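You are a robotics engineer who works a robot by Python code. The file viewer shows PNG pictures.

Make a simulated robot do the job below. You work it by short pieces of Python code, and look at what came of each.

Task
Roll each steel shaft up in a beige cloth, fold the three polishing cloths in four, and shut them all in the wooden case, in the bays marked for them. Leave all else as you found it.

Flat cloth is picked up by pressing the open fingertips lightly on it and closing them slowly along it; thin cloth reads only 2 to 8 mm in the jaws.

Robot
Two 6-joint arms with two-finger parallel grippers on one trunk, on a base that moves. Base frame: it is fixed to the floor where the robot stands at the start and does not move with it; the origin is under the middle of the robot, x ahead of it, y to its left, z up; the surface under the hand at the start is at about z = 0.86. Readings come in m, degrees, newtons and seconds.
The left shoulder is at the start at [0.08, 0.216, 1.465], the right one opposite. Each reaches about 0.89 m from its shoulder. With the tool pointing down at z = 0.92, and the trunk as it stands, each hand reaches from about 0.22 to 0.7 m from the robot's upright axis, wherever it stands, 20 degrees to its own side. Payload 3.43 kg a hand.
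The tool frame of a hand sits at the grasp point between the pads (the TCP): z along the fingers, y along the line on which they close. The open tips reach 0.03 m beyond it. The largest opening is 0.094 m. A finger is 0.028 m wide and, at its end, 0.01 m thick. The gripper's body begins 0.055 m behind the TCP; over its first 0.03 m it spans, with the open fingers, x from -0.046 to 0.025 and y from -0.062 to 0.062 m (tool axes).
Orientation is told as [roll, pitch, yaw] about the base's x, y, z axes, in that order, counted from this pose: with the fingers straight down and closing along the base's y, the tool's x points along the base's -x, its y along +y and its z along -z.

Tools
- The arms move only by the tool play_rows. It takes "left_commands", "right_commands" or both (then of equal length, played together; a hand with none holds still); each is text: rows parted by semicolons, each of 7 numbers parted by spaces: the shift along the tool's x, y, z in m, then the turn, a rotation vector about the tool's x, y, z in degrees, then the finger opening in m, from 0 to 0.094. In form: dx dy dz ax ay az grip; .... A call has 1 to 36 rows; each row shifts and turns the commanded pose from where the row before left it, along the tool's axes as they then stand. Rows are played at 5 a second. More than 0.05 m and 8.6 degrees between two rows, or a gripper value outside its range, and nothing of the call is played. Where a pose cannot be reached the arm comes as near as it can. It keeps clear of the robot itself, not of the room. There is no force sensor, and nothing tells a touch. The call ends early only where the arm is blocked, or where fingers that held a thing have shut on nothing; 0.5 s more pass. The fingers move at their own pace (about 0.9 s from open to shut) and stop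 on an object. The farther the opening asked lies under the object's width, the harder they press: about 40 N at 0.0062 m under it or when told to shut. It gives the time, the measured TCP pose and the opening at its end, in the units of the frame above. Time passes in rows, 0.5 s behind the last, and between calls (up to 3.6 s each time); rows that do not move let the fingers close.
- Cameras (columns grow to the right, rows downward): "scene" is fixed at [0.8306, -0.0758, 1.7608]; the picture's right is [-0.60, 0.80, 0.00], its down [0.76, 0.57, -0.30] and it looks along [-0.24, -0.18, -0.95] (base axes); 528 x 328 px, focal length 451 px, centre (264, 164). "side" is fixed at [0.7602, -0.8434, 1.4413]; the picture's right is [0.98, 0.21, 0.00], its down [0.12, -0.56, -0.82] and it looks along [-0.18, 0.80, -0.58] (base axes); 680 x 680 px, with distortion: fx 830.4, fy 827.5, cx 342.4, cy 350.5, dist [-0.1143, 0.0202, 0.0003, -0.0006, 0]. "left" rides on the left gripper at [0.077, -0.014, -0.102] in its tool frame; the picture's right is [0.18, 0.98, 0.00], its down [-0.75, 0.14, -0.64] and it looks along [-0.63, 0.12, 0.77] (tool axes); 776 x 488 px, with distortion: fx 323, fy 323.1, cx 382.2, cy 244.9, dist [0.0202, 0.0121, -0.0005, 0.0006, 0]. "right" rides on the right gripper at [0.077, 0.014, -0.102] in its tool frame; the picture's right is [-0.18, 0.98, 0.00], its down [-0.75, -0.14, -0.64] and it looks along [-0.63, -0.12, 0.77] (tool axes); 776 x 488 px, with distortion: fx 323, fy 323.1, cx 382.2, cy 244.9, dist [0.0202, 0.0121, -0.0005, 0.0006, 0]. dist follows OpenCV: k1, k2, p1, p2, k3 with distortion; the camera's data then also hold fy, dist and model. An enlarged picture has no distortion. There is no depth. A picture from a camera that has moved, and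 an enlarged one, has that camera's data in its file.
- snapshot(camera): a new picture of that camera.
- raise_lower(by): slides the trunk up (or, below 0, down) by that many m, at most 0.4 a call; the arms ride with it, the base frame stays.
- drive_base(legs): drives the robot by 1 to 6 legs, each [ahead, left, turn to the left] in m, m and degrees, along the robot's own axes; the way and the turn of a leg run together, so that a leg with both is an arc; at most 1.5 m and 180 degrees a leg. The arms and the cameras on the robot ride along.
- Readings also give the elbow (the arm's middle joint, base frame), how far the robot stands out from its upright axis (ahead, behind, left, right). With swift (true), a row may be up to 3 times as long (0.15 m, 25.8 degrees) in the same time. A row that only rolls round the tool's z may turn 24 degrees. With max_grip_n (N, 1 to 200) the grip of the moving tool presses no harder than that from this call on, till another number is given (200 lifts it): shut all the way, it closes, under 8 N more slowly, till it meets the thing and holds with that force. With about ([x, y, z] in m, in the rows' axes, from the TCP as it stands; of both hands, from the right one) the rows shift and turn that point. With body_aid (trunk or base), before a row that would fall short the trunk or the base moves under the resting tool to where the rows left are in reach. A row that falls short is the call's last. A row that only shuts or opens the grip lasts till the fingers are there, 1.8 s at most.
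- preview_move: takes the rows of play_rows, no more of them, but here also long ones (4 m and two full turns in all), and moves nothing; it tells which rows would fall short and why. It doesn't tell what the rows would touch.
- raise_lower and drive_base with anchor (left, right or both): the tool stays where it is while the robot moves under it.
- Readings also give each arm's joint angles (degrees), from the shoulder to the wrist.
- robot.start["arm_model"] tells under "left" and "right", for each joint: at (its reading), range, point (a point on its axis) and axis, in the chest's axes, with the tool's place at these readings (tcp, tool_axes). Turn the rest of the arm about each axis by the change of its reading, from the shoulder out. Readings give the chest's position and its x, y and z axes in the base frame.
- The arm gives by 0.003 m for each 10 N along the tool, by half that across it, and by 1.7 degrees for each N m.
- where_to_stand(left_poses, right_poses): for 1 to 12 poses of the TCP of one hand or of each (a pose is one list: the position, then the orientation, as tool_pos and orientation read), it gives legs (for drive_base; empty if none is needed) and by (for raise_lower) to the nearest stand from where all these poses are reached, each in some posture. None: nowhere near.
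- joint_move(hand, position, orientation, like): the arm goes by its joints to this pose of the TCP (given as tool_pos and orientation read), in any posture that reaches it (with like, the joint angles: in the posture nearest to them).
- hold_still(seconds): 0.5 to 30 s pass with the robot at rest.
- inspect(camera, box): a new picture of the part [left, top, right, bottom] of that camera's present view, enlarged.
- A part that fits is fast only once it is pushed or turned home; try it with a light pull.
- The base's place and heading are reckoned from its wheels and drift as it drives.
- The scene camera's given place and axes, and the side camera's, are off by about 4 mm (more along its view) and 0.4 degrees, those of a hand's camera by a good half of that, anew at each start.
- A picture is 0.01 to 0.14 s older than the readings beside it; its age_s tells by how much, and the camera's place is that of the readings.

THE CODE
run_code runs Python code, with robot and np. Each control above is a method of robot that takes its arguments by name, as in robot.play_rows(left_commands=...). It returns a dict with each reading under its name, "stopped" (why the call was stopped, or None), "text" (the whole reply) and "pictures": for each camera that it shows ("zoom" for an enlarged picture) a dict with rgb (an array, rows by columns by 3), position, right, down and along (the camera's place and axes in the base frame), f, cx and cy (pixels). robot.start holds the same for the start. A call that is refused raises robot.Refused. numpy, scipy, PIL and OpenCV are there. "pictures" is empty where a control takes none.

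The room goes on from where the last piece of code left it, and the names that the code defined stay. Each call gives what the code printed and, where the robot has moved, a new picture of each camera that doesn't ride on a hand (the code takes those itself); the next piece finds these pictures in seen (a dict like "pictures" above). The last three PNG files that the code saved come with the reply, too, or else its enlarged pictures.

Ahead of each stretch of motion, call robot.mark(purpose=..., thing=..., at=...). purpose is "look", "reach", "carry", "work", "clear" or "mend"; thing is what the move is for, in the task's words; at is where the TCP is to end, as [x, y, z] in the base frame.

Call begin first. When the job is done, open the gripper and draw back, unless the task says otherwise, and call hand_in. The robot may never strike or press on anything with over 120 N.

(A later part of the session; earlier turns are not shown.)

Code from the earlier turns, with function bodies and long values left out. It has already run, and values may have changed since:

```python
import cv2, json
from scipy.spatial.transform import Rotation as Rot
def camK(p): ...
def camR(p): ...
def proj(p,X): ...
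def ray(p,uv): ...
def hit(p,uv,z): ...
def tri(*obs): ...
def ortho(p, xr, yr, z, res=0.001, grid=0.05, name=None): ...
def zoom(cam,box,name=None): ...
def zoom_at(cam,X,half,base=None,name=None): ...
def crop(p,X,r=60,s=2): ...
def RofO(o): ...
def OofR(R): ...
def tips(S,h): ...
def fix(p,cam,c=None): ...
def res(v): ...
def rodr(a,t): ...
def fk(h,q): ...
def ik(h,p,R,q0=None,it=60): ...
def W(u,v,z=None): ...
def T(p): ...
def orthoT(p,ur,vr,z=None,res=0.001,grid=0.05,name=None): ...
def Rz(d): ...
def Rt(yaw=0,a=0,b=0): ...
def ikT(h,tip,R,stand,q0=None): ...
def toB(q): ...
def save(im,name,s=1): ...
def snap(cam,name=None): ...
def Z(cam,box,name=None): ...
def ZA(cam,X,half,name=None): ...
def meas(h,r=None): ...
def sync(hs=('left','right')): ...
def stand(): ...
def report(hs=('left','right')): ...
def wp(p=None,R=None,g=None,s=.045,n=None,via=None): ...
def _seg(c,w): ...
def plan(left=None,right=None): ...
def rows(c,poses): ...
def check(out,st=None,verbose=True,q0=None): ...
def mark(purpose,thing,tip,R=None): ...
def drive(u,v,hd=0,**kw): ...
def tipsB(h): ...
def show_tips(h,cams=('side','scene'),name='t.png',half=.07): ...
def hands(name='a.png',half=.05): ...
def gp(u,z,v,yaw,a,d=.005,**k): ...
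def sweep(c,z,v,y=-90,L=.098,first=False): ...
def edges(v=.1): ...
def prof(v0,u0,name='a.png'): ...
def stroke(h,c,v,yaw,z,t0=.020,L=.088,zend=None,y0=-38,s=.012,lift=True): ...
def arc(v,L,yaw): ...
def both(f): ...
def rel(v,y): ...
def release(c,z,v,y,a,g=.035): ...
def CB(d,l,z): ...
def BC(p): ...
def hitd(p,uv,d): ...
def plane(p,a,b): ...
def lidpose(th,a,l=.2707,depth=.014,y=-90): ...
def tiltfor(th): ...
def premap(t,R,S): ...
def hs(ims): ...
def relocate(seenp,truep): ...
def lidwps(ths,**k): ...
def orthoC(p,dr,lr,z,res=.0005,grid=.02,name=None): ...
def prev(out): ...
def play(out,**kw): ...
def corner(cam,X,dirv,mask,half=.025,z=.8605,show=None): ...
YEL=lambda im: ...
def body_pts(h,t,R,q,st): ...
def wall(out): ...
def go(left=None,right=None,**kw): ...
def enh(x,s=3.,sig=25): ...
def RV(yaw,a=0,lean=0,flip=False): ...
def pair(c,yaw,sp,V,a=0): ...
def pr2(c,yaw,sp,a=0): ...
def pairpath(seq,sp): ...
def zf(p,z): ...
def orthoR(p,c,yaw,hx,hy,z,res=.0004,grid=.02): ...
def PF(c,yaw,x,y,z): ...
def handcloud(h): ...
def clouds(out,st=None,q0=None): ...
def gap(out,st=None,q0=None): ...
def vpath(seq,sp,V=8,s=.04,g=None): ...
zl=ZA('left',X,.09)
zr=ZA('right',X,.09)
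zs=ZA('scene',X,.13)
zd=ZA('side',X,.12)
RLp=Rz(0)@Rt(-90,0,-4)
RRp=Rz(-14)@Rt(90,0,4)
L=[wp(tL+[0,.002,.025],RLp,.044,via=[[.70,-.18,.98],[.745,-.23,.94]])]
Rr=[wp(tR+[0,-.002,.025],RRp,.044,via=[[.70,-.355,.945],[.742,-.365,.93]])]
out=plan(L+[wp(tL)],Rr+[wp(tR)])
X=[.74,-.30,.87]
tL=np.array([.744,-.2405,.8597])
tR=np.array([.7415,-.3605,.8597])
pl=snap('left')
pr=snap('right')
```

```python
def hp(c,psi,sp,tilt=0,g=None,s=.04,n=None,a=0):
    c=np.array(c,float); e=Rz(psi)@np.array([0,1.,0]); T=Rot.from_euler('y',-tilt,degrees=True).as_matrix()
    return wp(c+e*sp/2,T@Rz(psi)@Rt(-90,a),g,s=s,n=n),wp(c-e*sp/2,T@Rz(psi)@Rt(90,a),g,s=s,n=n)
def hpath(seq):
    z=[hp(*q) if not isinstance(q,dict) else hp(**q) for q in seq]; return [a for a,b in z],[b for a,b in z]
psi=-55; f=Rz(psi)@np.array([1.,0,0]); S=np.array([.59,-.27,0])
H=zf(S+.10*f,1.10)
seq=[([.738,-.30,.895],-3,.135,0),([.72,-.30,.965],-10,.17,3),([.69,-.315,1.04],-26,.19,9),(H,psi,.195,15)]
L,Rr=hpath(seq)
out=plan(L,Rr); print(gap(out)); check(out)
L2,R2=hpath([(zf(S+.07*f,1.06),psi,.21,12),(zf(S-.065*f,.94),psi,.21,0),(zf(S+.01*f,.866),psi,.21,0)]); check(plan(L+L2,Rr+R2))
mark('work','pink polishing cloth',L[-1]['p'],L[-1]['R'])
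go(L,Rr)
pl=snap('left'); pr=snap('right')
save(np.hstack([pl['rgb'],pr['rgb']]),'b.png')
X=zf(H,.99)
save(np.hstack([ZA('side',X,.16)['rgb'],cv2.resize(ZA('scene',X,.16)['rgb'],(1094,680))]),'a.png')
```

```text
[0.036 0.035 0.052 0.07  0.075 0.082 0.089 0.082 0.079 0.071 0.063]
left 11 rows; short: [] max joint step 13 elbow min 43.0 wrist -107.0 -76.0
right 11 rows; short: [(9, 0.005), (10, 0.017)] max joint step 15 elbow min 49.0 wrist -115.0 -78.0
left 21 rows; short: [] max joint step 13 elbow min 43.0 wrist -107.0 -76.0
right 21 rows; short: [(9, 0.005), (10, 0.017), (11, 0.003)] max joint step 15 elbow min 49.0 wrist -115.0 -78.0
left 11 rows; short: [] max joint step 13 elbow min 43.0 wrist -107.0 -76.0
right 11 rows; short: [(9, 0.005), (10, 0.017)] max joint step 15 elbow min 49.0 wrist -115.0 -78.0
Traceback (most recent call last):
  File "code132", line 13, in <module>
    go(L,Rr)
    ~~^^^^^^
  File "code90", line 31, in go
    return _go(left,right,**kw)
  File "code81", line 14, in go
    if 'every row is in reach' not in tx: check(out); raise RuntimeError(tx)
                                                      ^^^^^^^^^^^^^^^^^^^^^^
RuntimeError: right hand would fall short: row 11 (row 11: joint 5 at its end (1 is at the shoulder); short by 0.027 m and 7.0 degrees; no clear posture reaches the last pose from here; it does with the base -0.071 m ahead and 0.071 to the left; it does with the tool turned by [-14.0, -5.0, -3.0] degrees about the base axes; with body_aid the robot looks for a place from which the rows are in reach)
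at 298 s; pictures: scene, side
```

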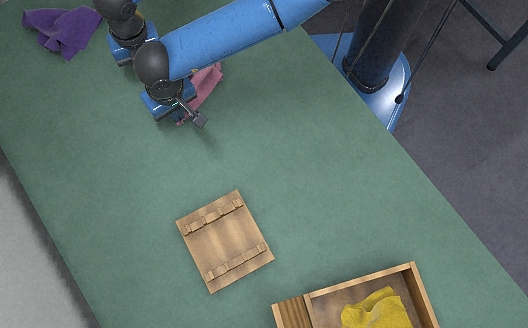

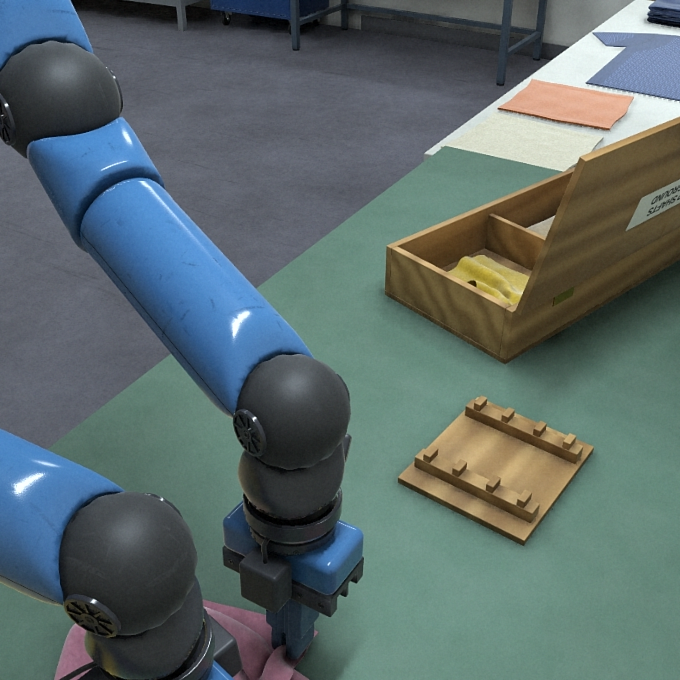

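```python
S=np.array([.625,-.27,0]); H=zf(S+.10*f,1.095)
seq=[([.738,-.30,.895],-3,.135,0),([.725,-.30,.965],-10,.17,4),([.705,-.315,1.04],-26,.19,11),(H,psi,.195,20)]
L,Rr=hpath(seq)
out=plan(L,Rr); print(gap(out)); ok=check(out)
L2,R2=hpath([(zf(S+.07*f,1.06),psi,.21,15),(zf(S-.065*f,.94),psi,.21,0),(zf(S+.01*f,.866),psi,.21,0)]); ok&=check(plan(L+L2,Rr+R2))
assert ok
mark('work','pink polishing cloth',L[-1]['p'],L[-1]['R'])
go(L,Rr)
pl=snap('left'); pr=snap('right')
save(np.hstack([pl['rgb'],pr['rgb']]),'b.png')
X=zf(H,.99)
save(np.hstack([ZA('side',X,.16)['rgb'],cv2.resize(ZA('scene',X,.16)['rgb'],(1094,680))]),'a.png')
```

```text
[0.036 0.035 0.052 0.07  0.075 0.082 0.089 0.082 0.078 0.07  0.06 ]
left 11 rows; short: [] max joint step 13 elbow min 43.0 wrist -101.0 -76.0
right 11 rows; short: [] max joint step 15 elbow min 49.0 wrist -110.0 -78.0
left 21 rows; short: [] max joint step 13 elbow min 43.0 wrist -101.0 -76.0
right 21 rows; short: [] max joint step 15 elbow min 49.0 wrist -110.0 -78.0
left tip [ 0.7626 -0.2968  1.0945] err mm [ 0.3 -0.9 -0.5] deg 0.4 open 0.0027 q [ -27   28    0   90   -9 -100 -120]
right tip [ 0.6025 -0.4086  1.0948] err mm [-0.  -0.7 -0.2] deg 0.3 open 0.0022 q [ -17   -1    0  130   -6 -110  -21]
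at 304 s; pictures: scene, side, b.png, a.png
```

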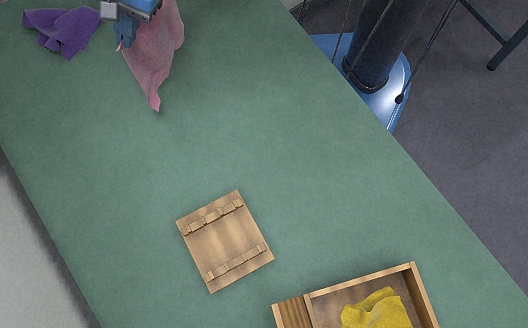

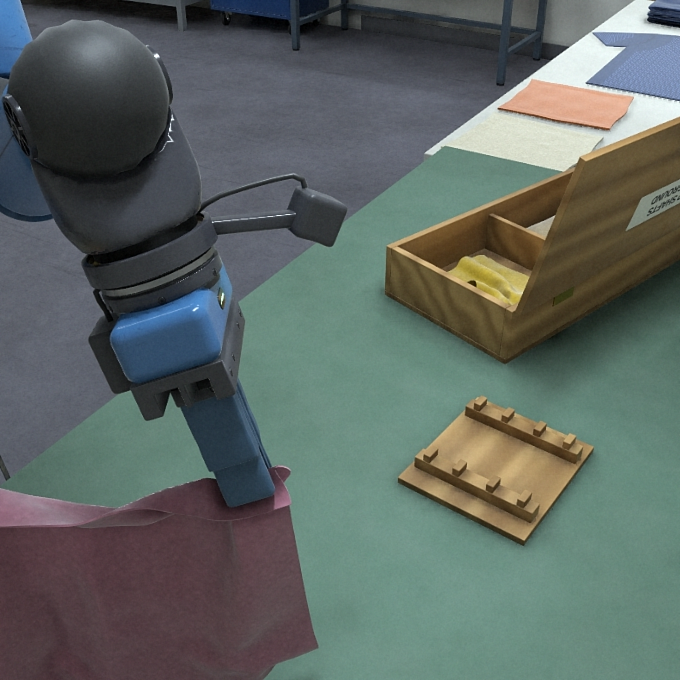

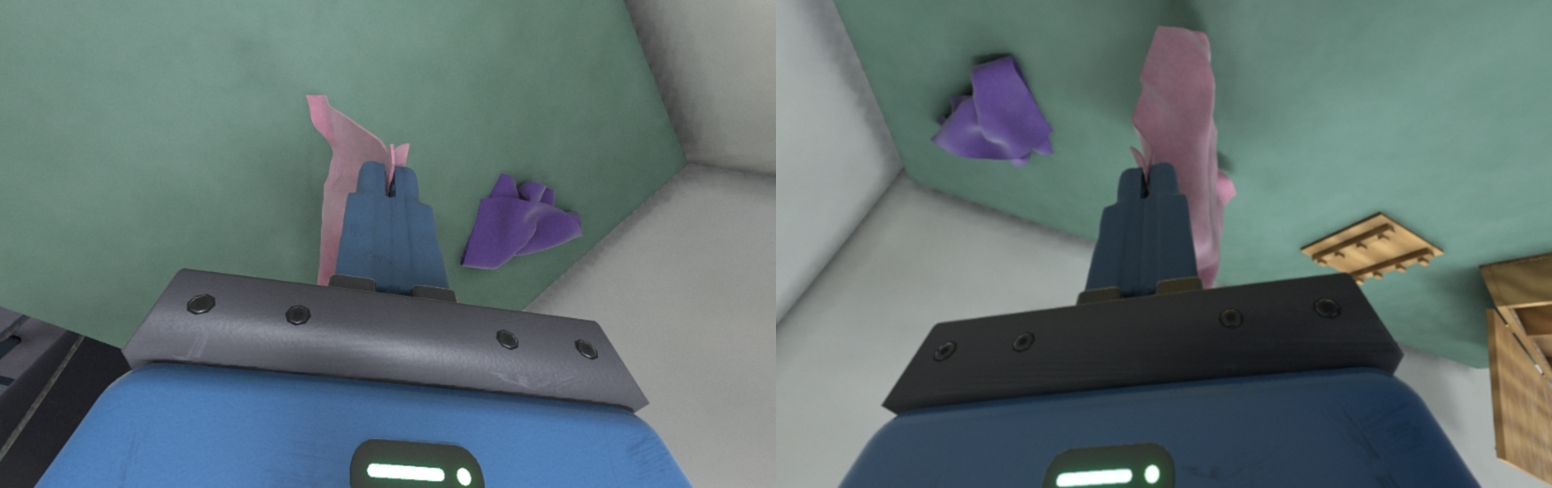

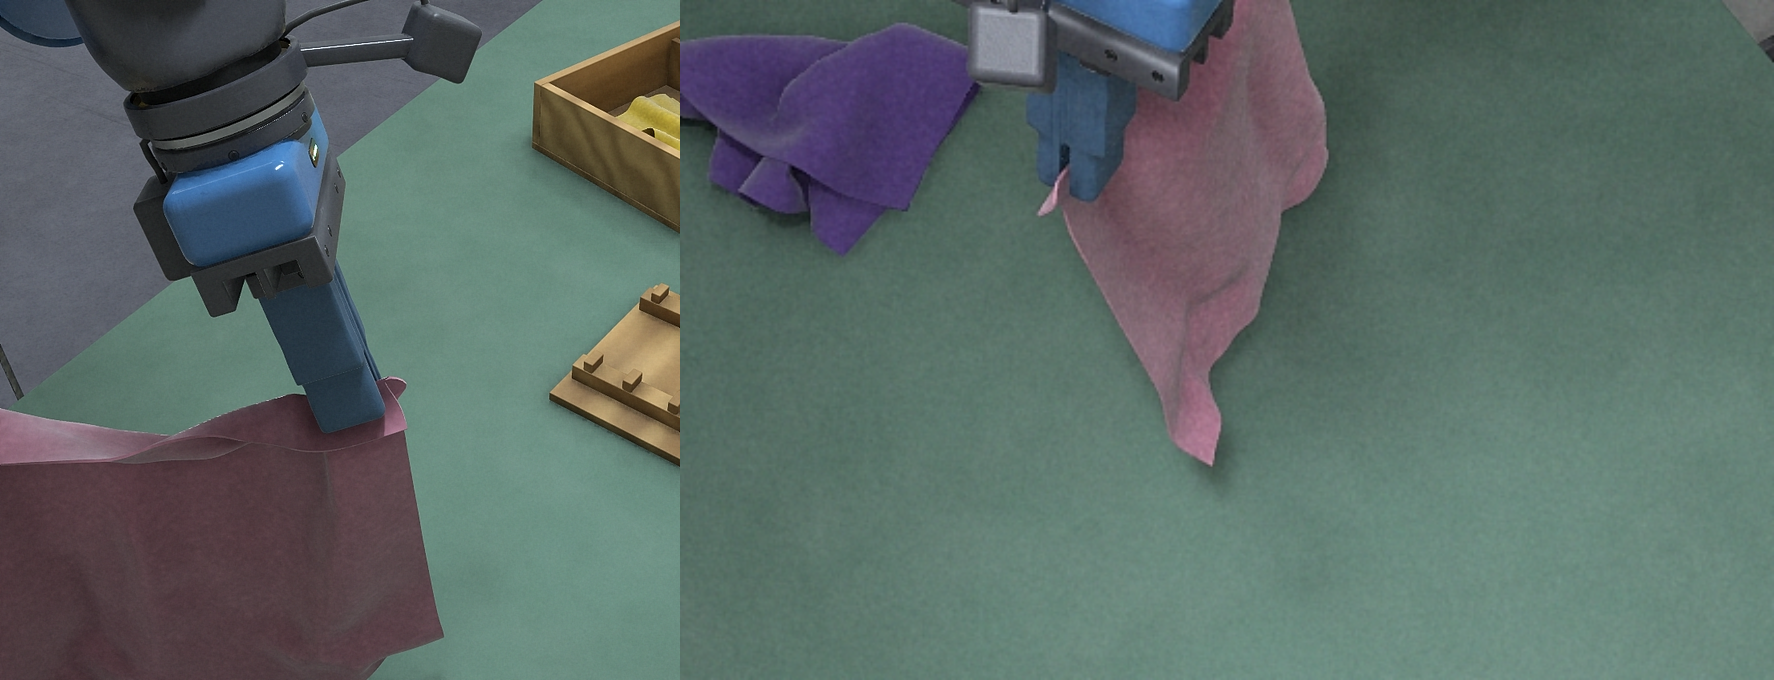

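```python
zs=ZA('scene',[.72,-.29,.90],.08); zl=ZA('left',[.73,-.28,.90],.08); zr=ZA('right',[.59,-.40,.90],.10); zd=ZA('side',[.73,-.28,.93],.08)
print([z['rgb'].shape for z in(zs,zl,zr,zd)])
save(np.hstack([zl['rgb'],zr['rgb']]),'a.png'); save(zs['rgb'],'b.png',2); save(zd['rgb'],'c.png')
ps=snap('scene'); pd=snap('side')
def loc(P): d=Rz(-psi)@(np.array(P)-zf(H,0)); return d.round(3)
for obs in[((ps,(158.5,111)),(pl,(307,95))),((ps,(158.5,111)),(pd,(317,647))),((pl,(307,95)),(pd,(317,647)))]:
    P_,e_=tri(*obs); print(P_,loc(P_),e_)
```

```text
[(328, 528, 3), (487, 776, 3), (487, 776, 3), (680, 680, 3)]
[ 0.7713 -0.2547  0.897 ] [-0.029  0.129  0.897] [0.6, 1.4]
[ 0.7739 -0.255   0.8957] [-0.027  0.131  0.896] [0.7, 1.9]
[ 0.7719 -0.2535  0.8916] [-0.029  0.13   0.892] [2.6, 2.9]
at 304 s; pictures: a.png, b.png, c.png
```

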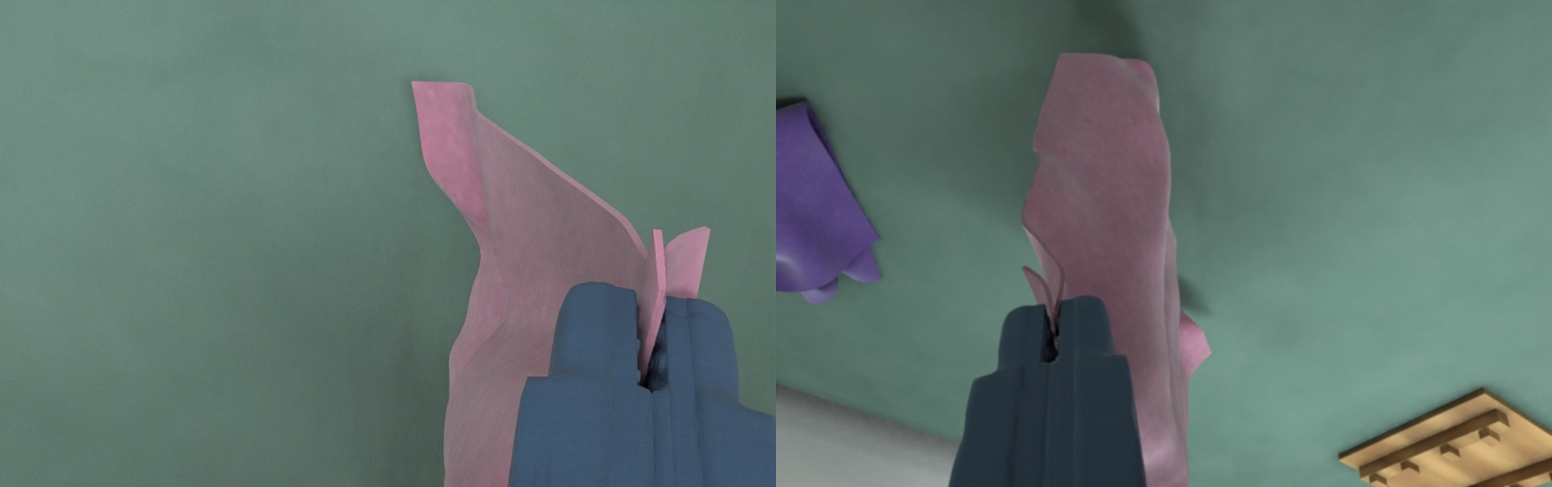

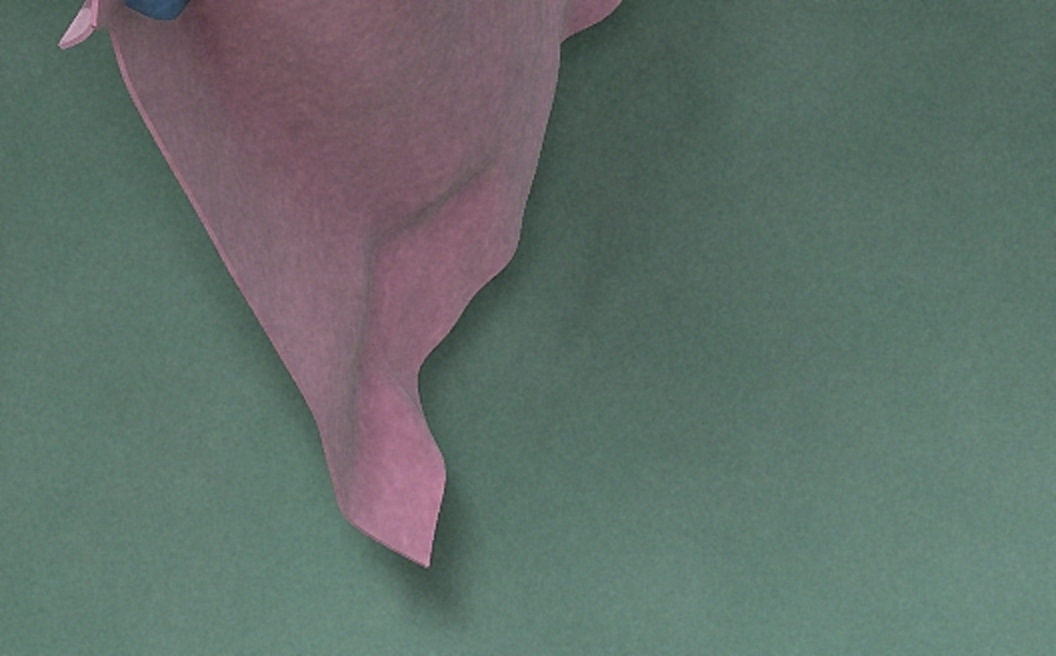

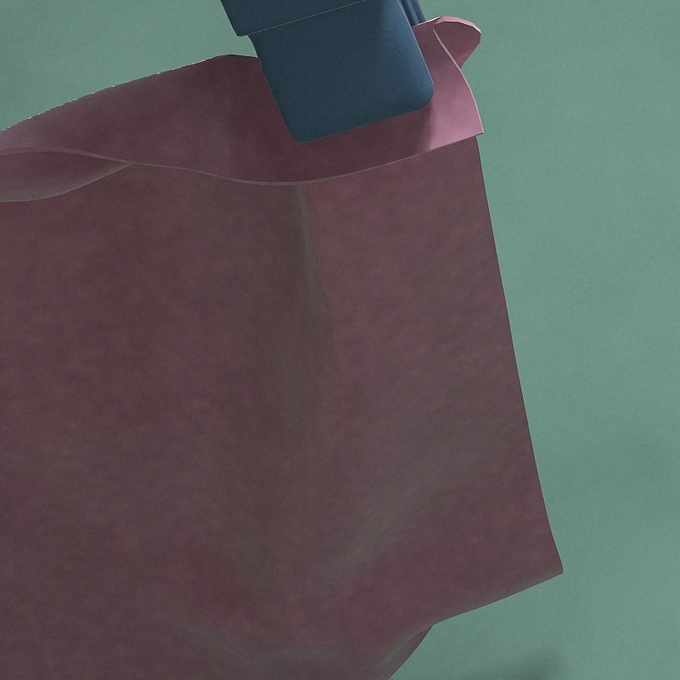

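```python
seq=[(zf(S+.085*f,1.075),psi,.208,18),(zf(S+.04*f,1.052),psi,.214,14),(zf(S-.02*f,1.028),psi,.215,11),(zf(S-.09*f,.99),psi,.215,6),(zf(S-.17*f,.935),psi,.215,0)]
L,Rr=hpath(seq)
out=plan(L,Rr); print(gap(out)); assert check(out)
go(L,Rr)
pl=snap('left'); pr=snap('right')
save(np.hstack([pl['rgb'],pr['rgb']]),'b.png')
S1=S-.095*f; X=zf(S1,.87)
zs=ZA('scene',X,.17); zd=ZA('side',X,.17)
save(np.hstack([orthoR(p,S1,psi,.12,.16,.861,res=.0004) for p in(zs,zd)]),'a.png')
```

```text
[0.068 0.067 0.065 0.06  0.055 0.049 0.041 0.036 0.032 0.022]
left 10 rows; short: [] max joint step 4 elbow min 89.0 wrist -104.0 -99.0
right 10 rows; short: [] max joint step 6 elbow min 100.0 wrist -110.0 -101.0
left tip [ 0.6133 -0.0691  0.9342] err mm [-2.3 -0.  -0.8] deg 0.3 open 0.0027 q [   0    3    0   98    0 -101 -144]
right tip [ 0.4394 -0.1917  0.9356] err mm [-0.   0.7  0.6] deg 0.5 open 0.0022 q [ -57    1    0  100    0 -101   21]
at 307 s; pictures: scene, side, b.png, a.png
```

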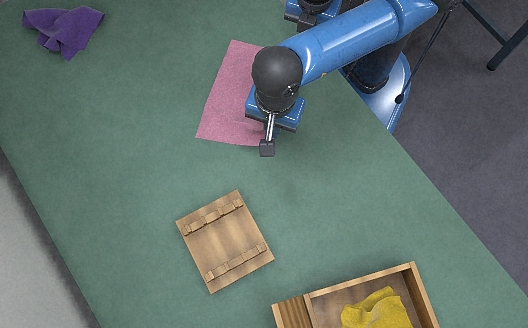

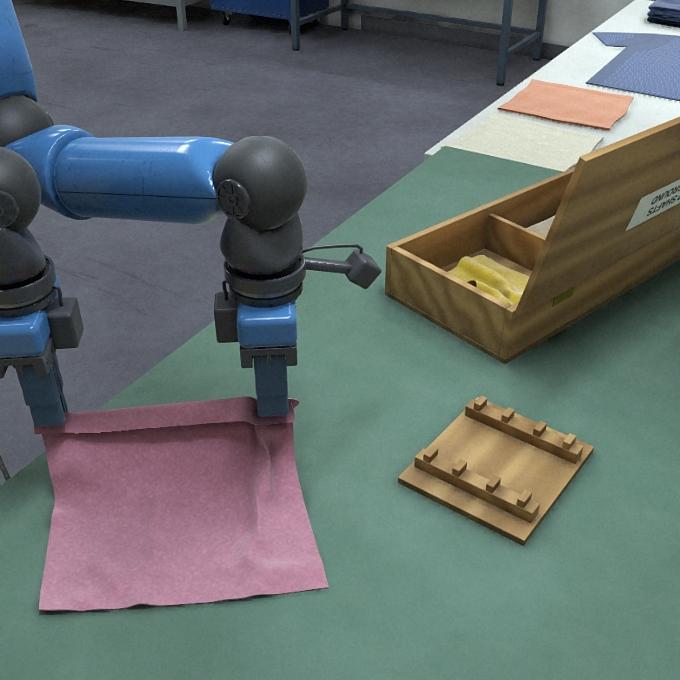

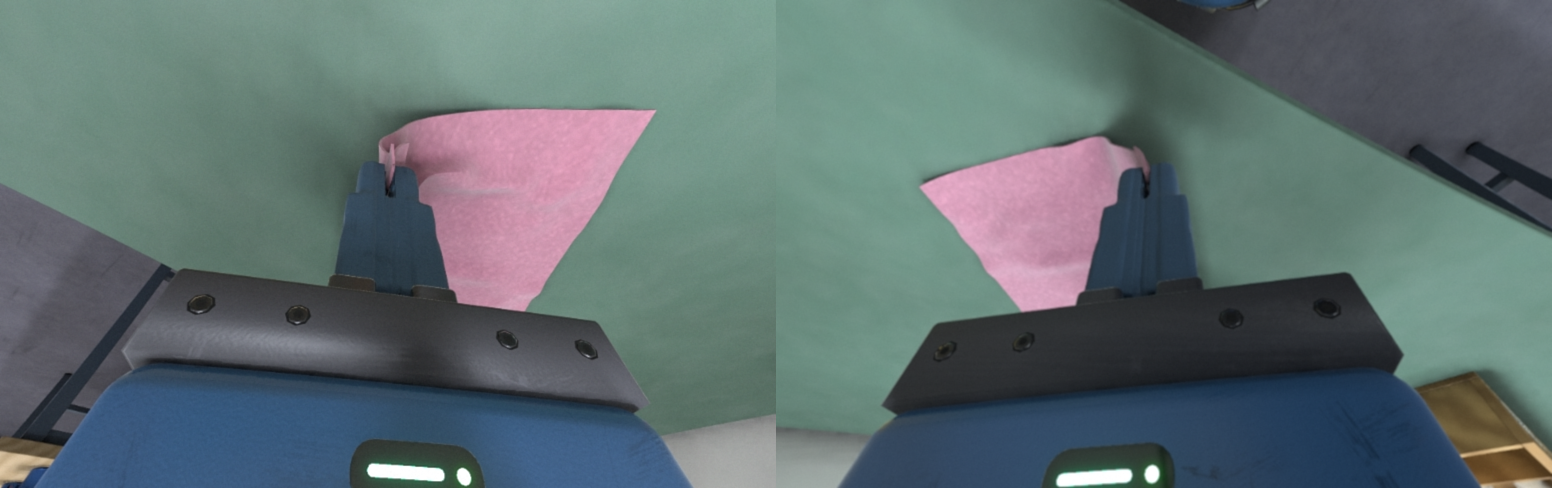

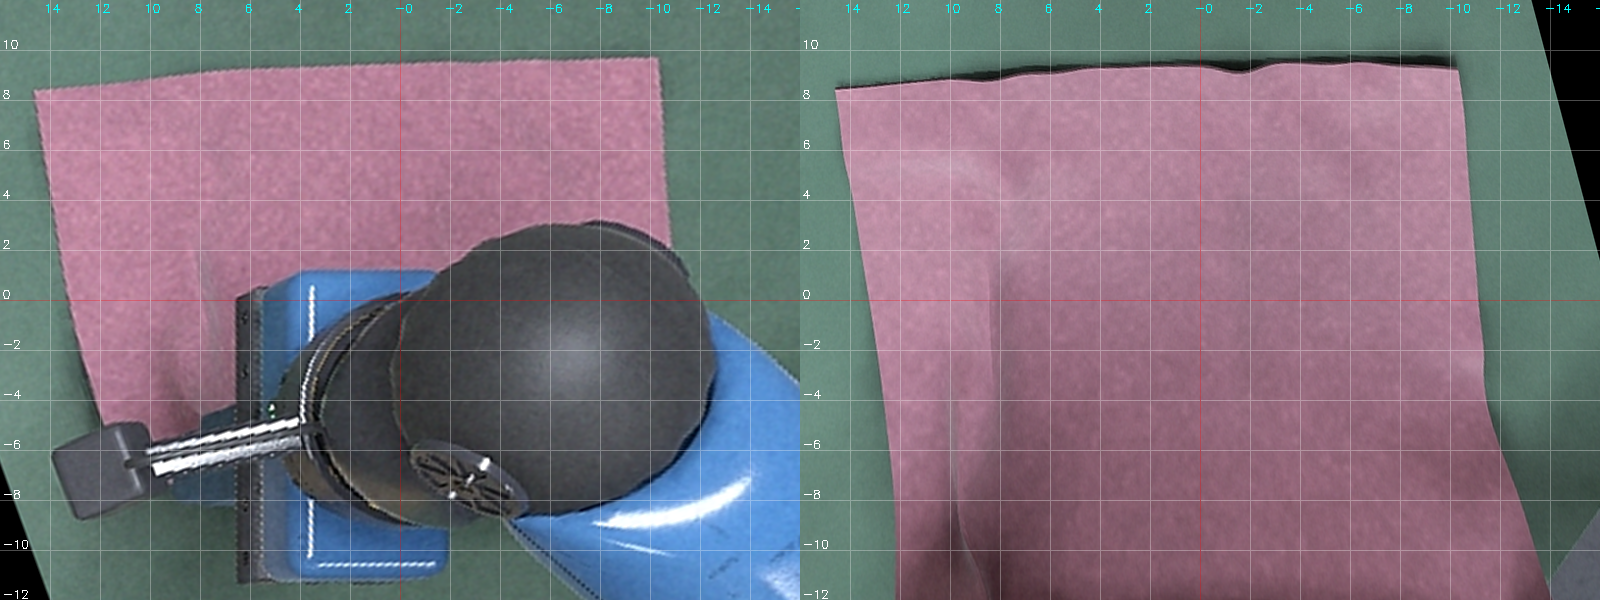

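```python
ps2=psi+3.5; f2=Rz(ps2)@np.array([1.,0,0])
E=PF(S1,psi,.0415,.0178,.866)
seq=[(zf(E-.08*f2,.937),psi+2,.213,0),(zf(E-.045*f2,.915),ps2,.212,0),(zf(E-.015*f2,.885),ps2,.212,0),(E,ps2,.212,0)]
L,Rr=hpath(seq)
out=plan(L,Rr); print(gap(out)); assert check(out)
mark('work','pink polishing cloth',L[-1]['p'],L[-1]['R'])
go(L,Rr)
pl=snap('left'); pr=snap('right')
save(np.hstack([pl['rgb'],pr['rgb']]),'b.png')
zs=ZA('scene',X,.17); zd=ZA('side',X,.17)
save(np.hstack([orthoR(p,S1,psi,.12,.16,.862,res=.0004) for p in(zs,zd)]),'a.png'); hands('c.png',.05)
```

```text
[0.028 0.034 0.04  0.046 0.051 0.055 0.061]
left 7 rows; short: [] max joint step 7 elbow min 65.0 wrist -101.0 -84.0
right 7 rows; short: [] max joint step 5 elbow min 88.0 wrist -102.0 -89.0
left tip [ 0.6908 -0.1507  0.8661] err mm [-1.1 -0.7  0.1] deg 0.2 open 0.0027 q [ -10   18    0   66    0  -84 -130]
right tip [ 0.5264 -0.2825  0.8669] err mm [ 0.4 -0.5  0.9] deg 0.4 open 0.0022 q [-37   1   0  88   0 -89  -2]
at 309 s; pictures: scene, side, b.png, a.png, c.png
```

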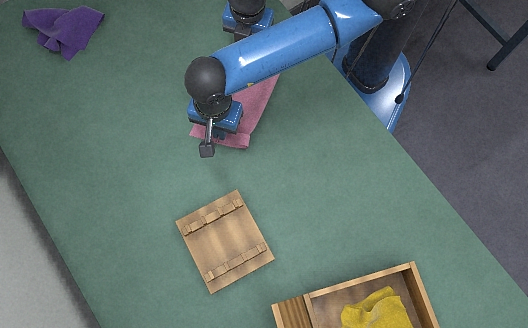

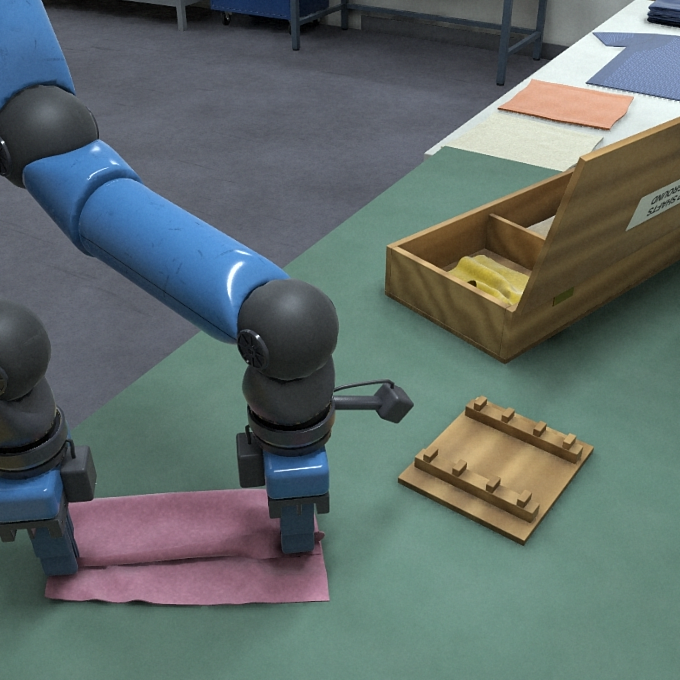

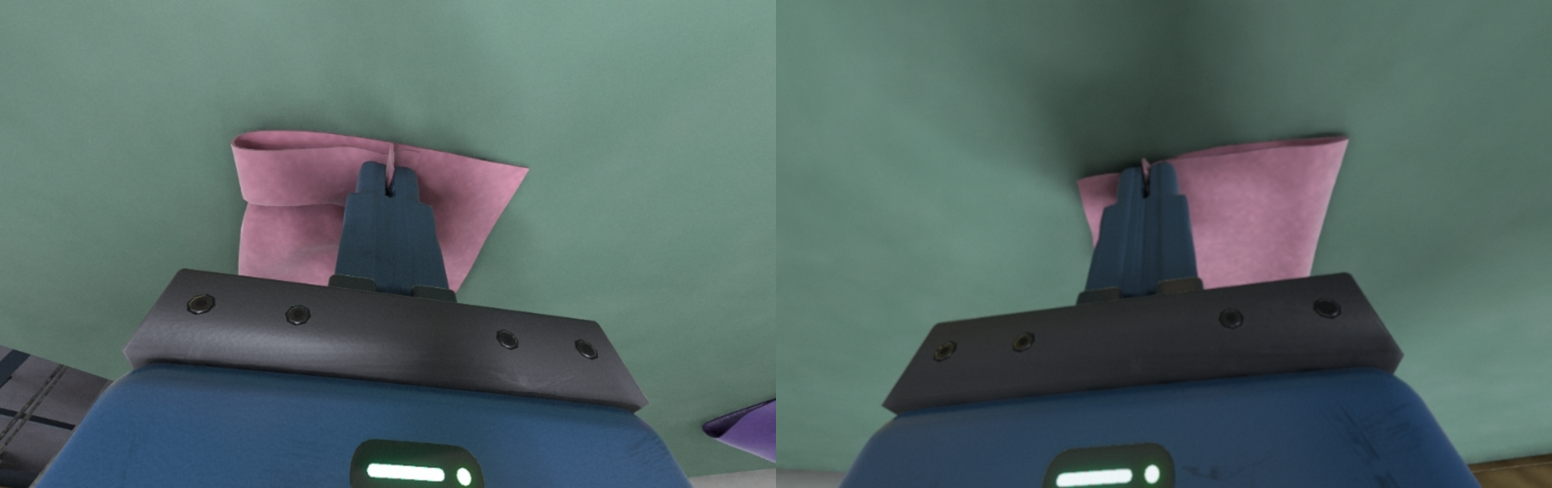

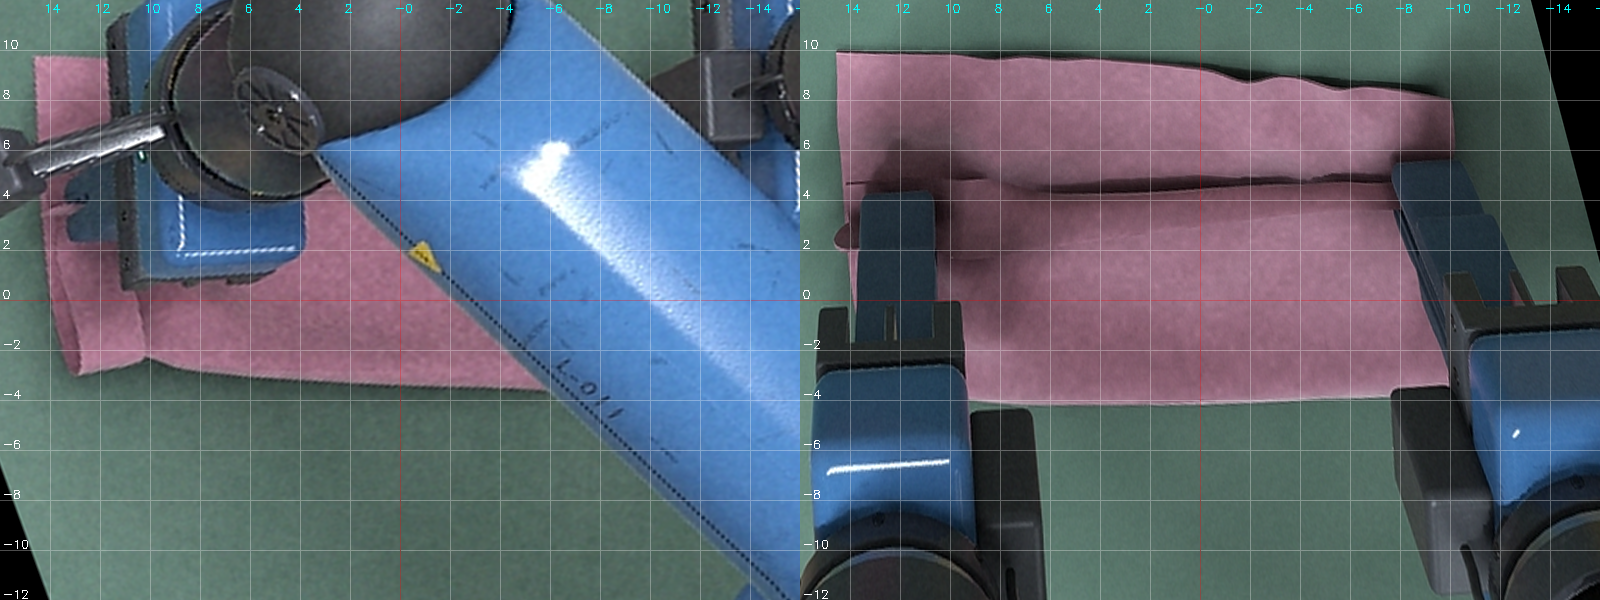

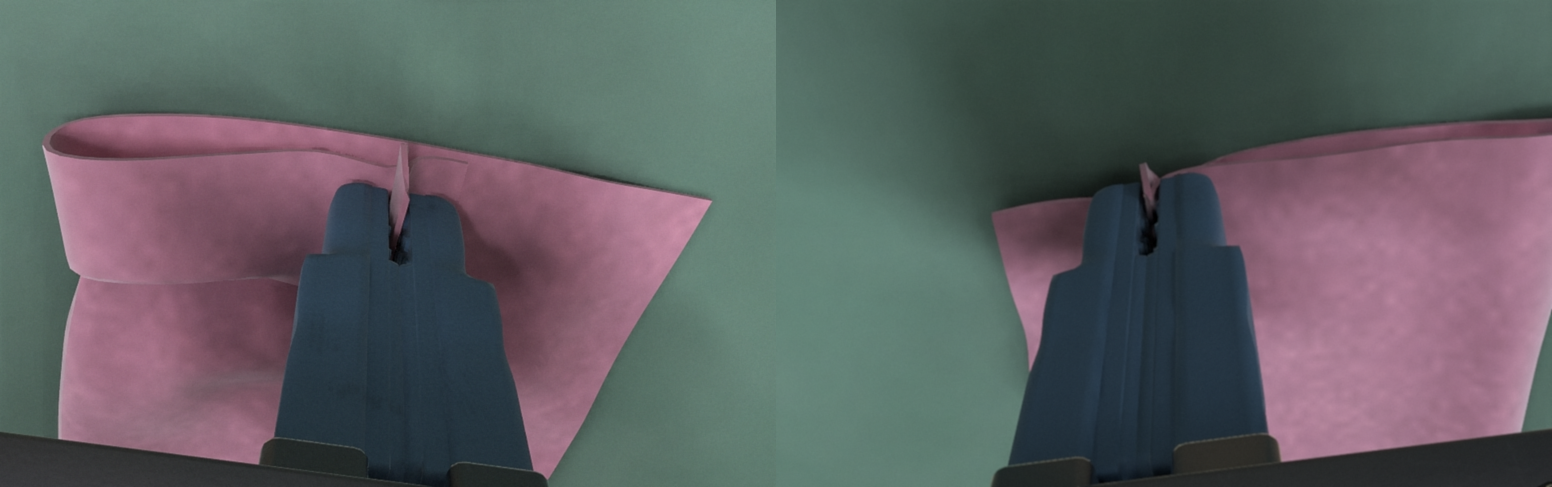

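```python
ps3=psi-3; f3=Rz(ps3)@np.array([1.,0,0])
eL=PF(S1,psi,.048,.1275,.8628); eR=PF(S1,psi,.036,-.0845,.8628)
RL3=Rz(ps3)@Rt(-90); RR3=Rz(ps3)@Rt(90)
L=[wp(zf(eL-.008*f3,.882),RL3,n=2),wp(zf(eL,.866),n=2),wp(eL,g=.008,n=1),wp(eL+.02*f3,g=.046,n=4),wp(n=1),wp(zf(eL+.022*f3,.895),s=.02)]
Rr=[wp(zf(eR-.004*f3,.886),RR3,n=2),wp(zf(eR,.866),n=2),wp(eR,g=.008,n=1),wp(eR+.02*f3,g=.046,n=4),wp(n=1),wp(zf(eR+.022*f3,.895),s=.02)]
out=plan(L,Rr); assert check(out)
go(L,Rr)
pl=snap('left'); pr=snap('right')
save(np.hstack([pl['rgb'],pr['rgb']]),'b.png')
zs=ZA('scene',X,.17); zd=ZA('side',X,.17)
save(np.hstack([orthoR(p,S1,psi,.12,.16,.862,res=.0004) for p in(zs,zd)]),'a.png'); hands('c.png',.06)
```

```text
left 12 rows; short: [] max joint step 4 elbow min 56.0 wrist -87.0 -80.0
right 12 rows; short: [] max joint step 4 elbow min 87.0 wrist -94.0 -88.0
left tip [ 0.7137 -0.1776  0.8944] err mm [-0.5 -0.6 -0.6] deg 0.4 open 0.0462 q [ -13   22    0   64    0  -87 -134]
right tip [ 0.5342 -0.2895  0.8952] err mm [ 0.6 -0.7  0.2] deg 0.3 open 0.0456 q [-35   1   0  93   0 -94   2]
at 312 s; pictures: scene, side, b.png, a.png, c.png
```

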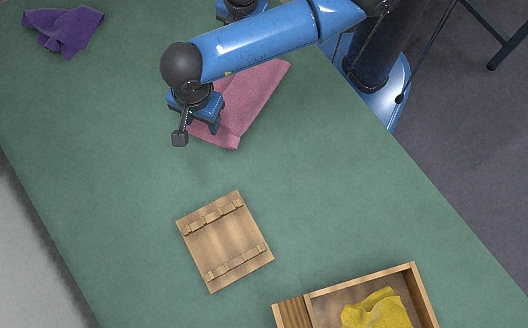

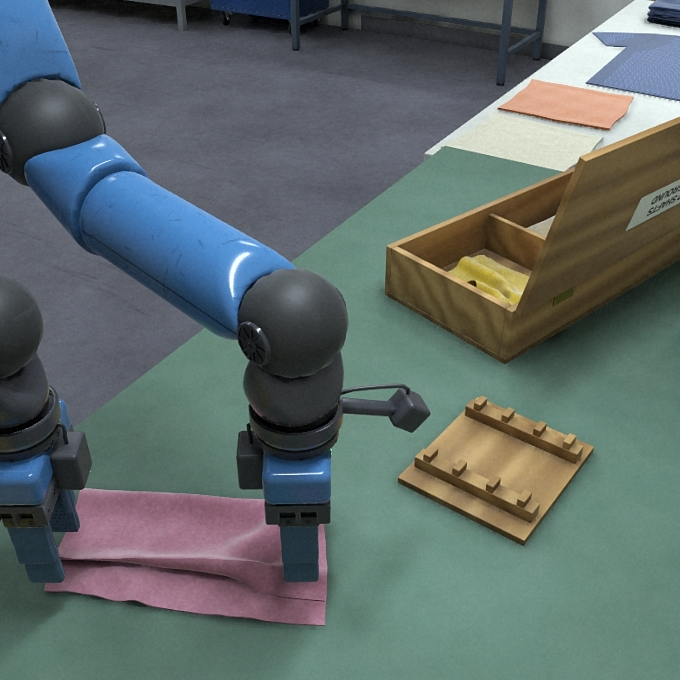

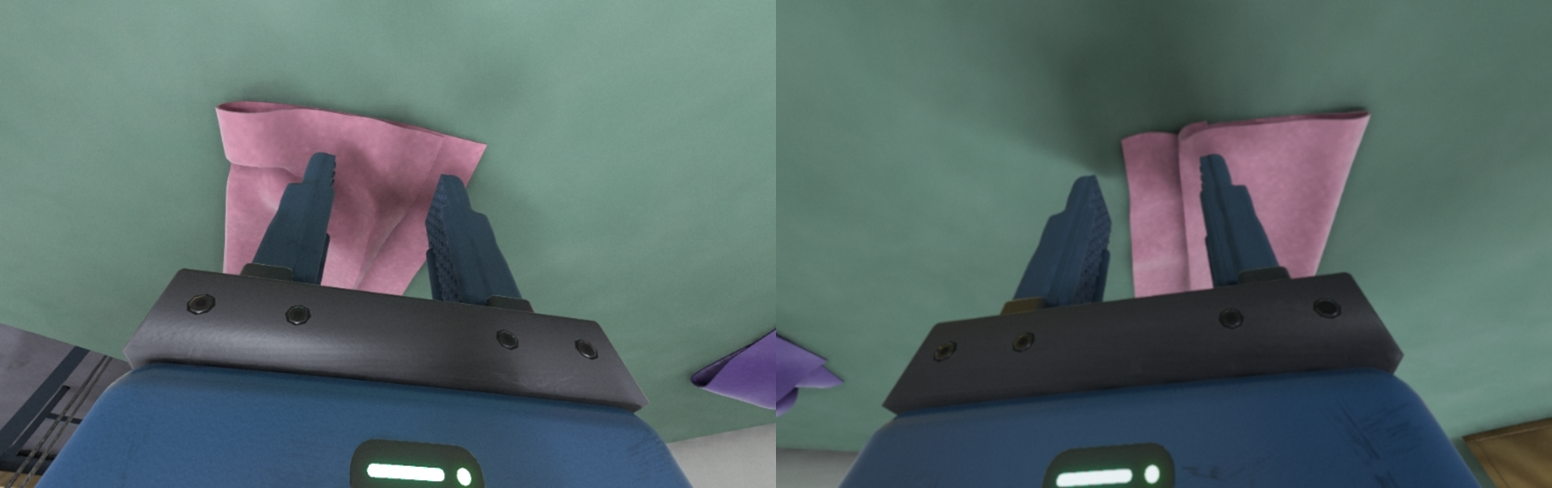

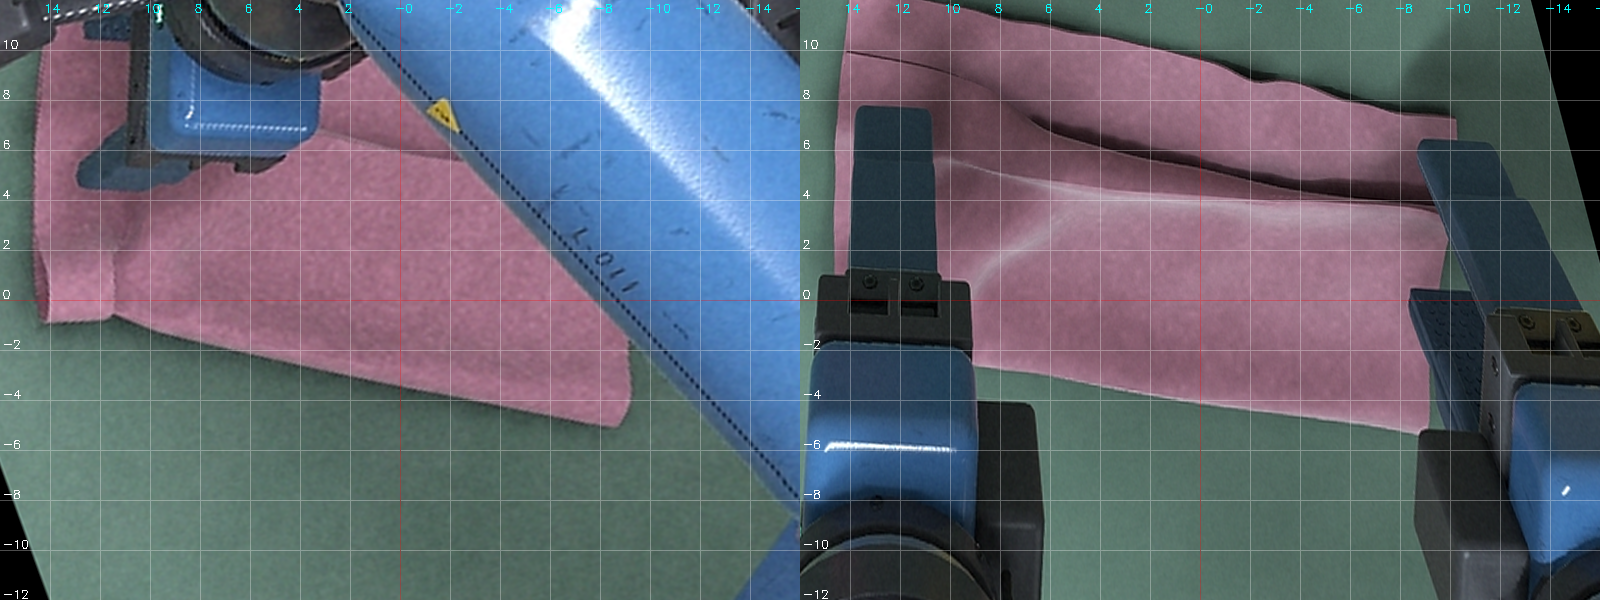

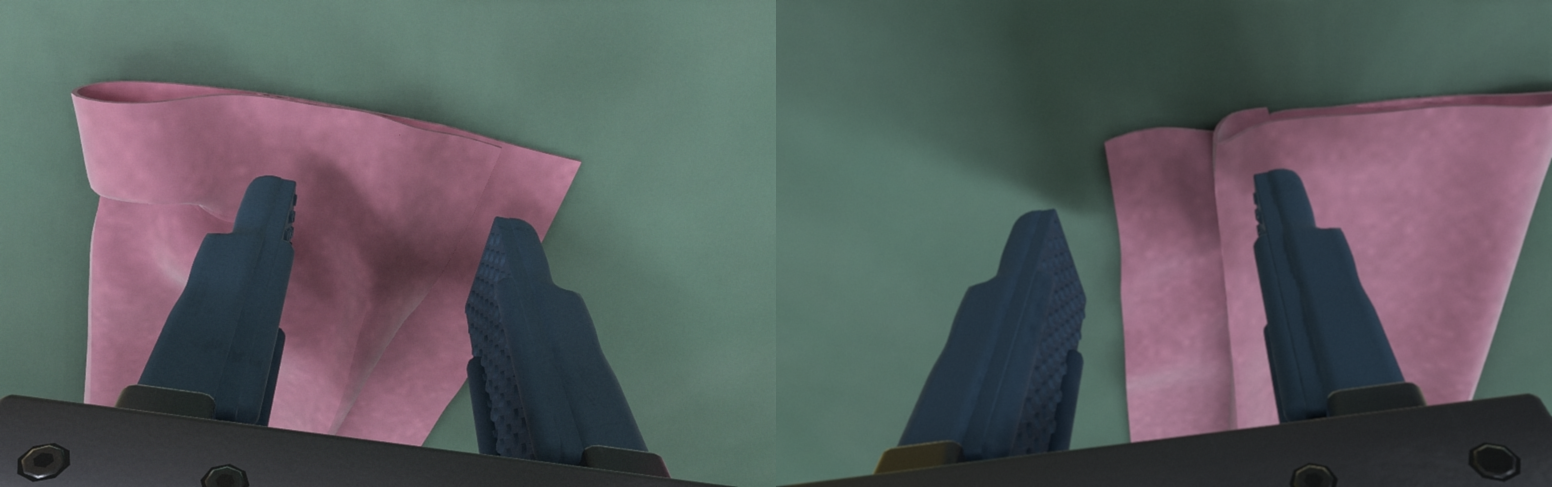

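```python
ps4=-66; f4=Rz(ps4)@np.array([1.,0,0]); e4=Rz(ps4)@np.array([0,1.,0])
aL=PF(S1,psi,-.011,.127,0); aR=PF(S1,psi,-.049,-.071,0)
RL4=Rz(ps4)@Rt(-90); RR4=Rz(ps4)@Rt(90)
L=[wp(zf(aL+.014*f4,.886),RL4,.030,via=[zf(aL+.03*f4,.905)])]; Rr=[wp(zf(aR+.014*f4,.886),RR4,.030,via=[zf(aR+.03*f4,.905)])]
out=plan(L,Rr); print(gap(out)); assert check(out)
mark('mend','pink polishing cloth',zf(aL+.014*f4,.862))
go(L,Rr); sync()
pl=snap('left'); pr=snap('right')
save(np.hstack([orthoR(p,c,ps4,.05,.05,.867,res=.0002,grid=.01) for p,c in((pl,aL),(pr,aR))]),'a.png'); hands('c.png',.05)
zs=ZA('scene',X,.17); zd=ZA('side',X,.17)
save(np.hstack([orthoR(p,(aL+aR)/2+.06*f4,ps4,.10,.15,.862,res=.0004) for p in(zs,zd)]),'b.png')
```

```text
[0.032 0.017 0.004]
left 3 rows; short: [] max joint step 6 elbow min 71.0 wrist -91.0 -89.0
right 3 rows; short: [] max joint step 8 elbow min 87.0 wrist -95.0 -92.0
left tip [ 0.6736 -0.124   0.8858] err mm [-0.3 -0.8 -0.2] deg 0.3 open 0.03 q [  -7   14    0   76    0  -90 -148]
right tip [ 0.4909 -0.2062  0.8866] err mm [ 0.9 -0.7  0.6] deg 0.3 open 0.03 q [-49   5   0  87   0 -92  24]
at 313 s; pictures: scene, side, a.png, c.png, b.png
```

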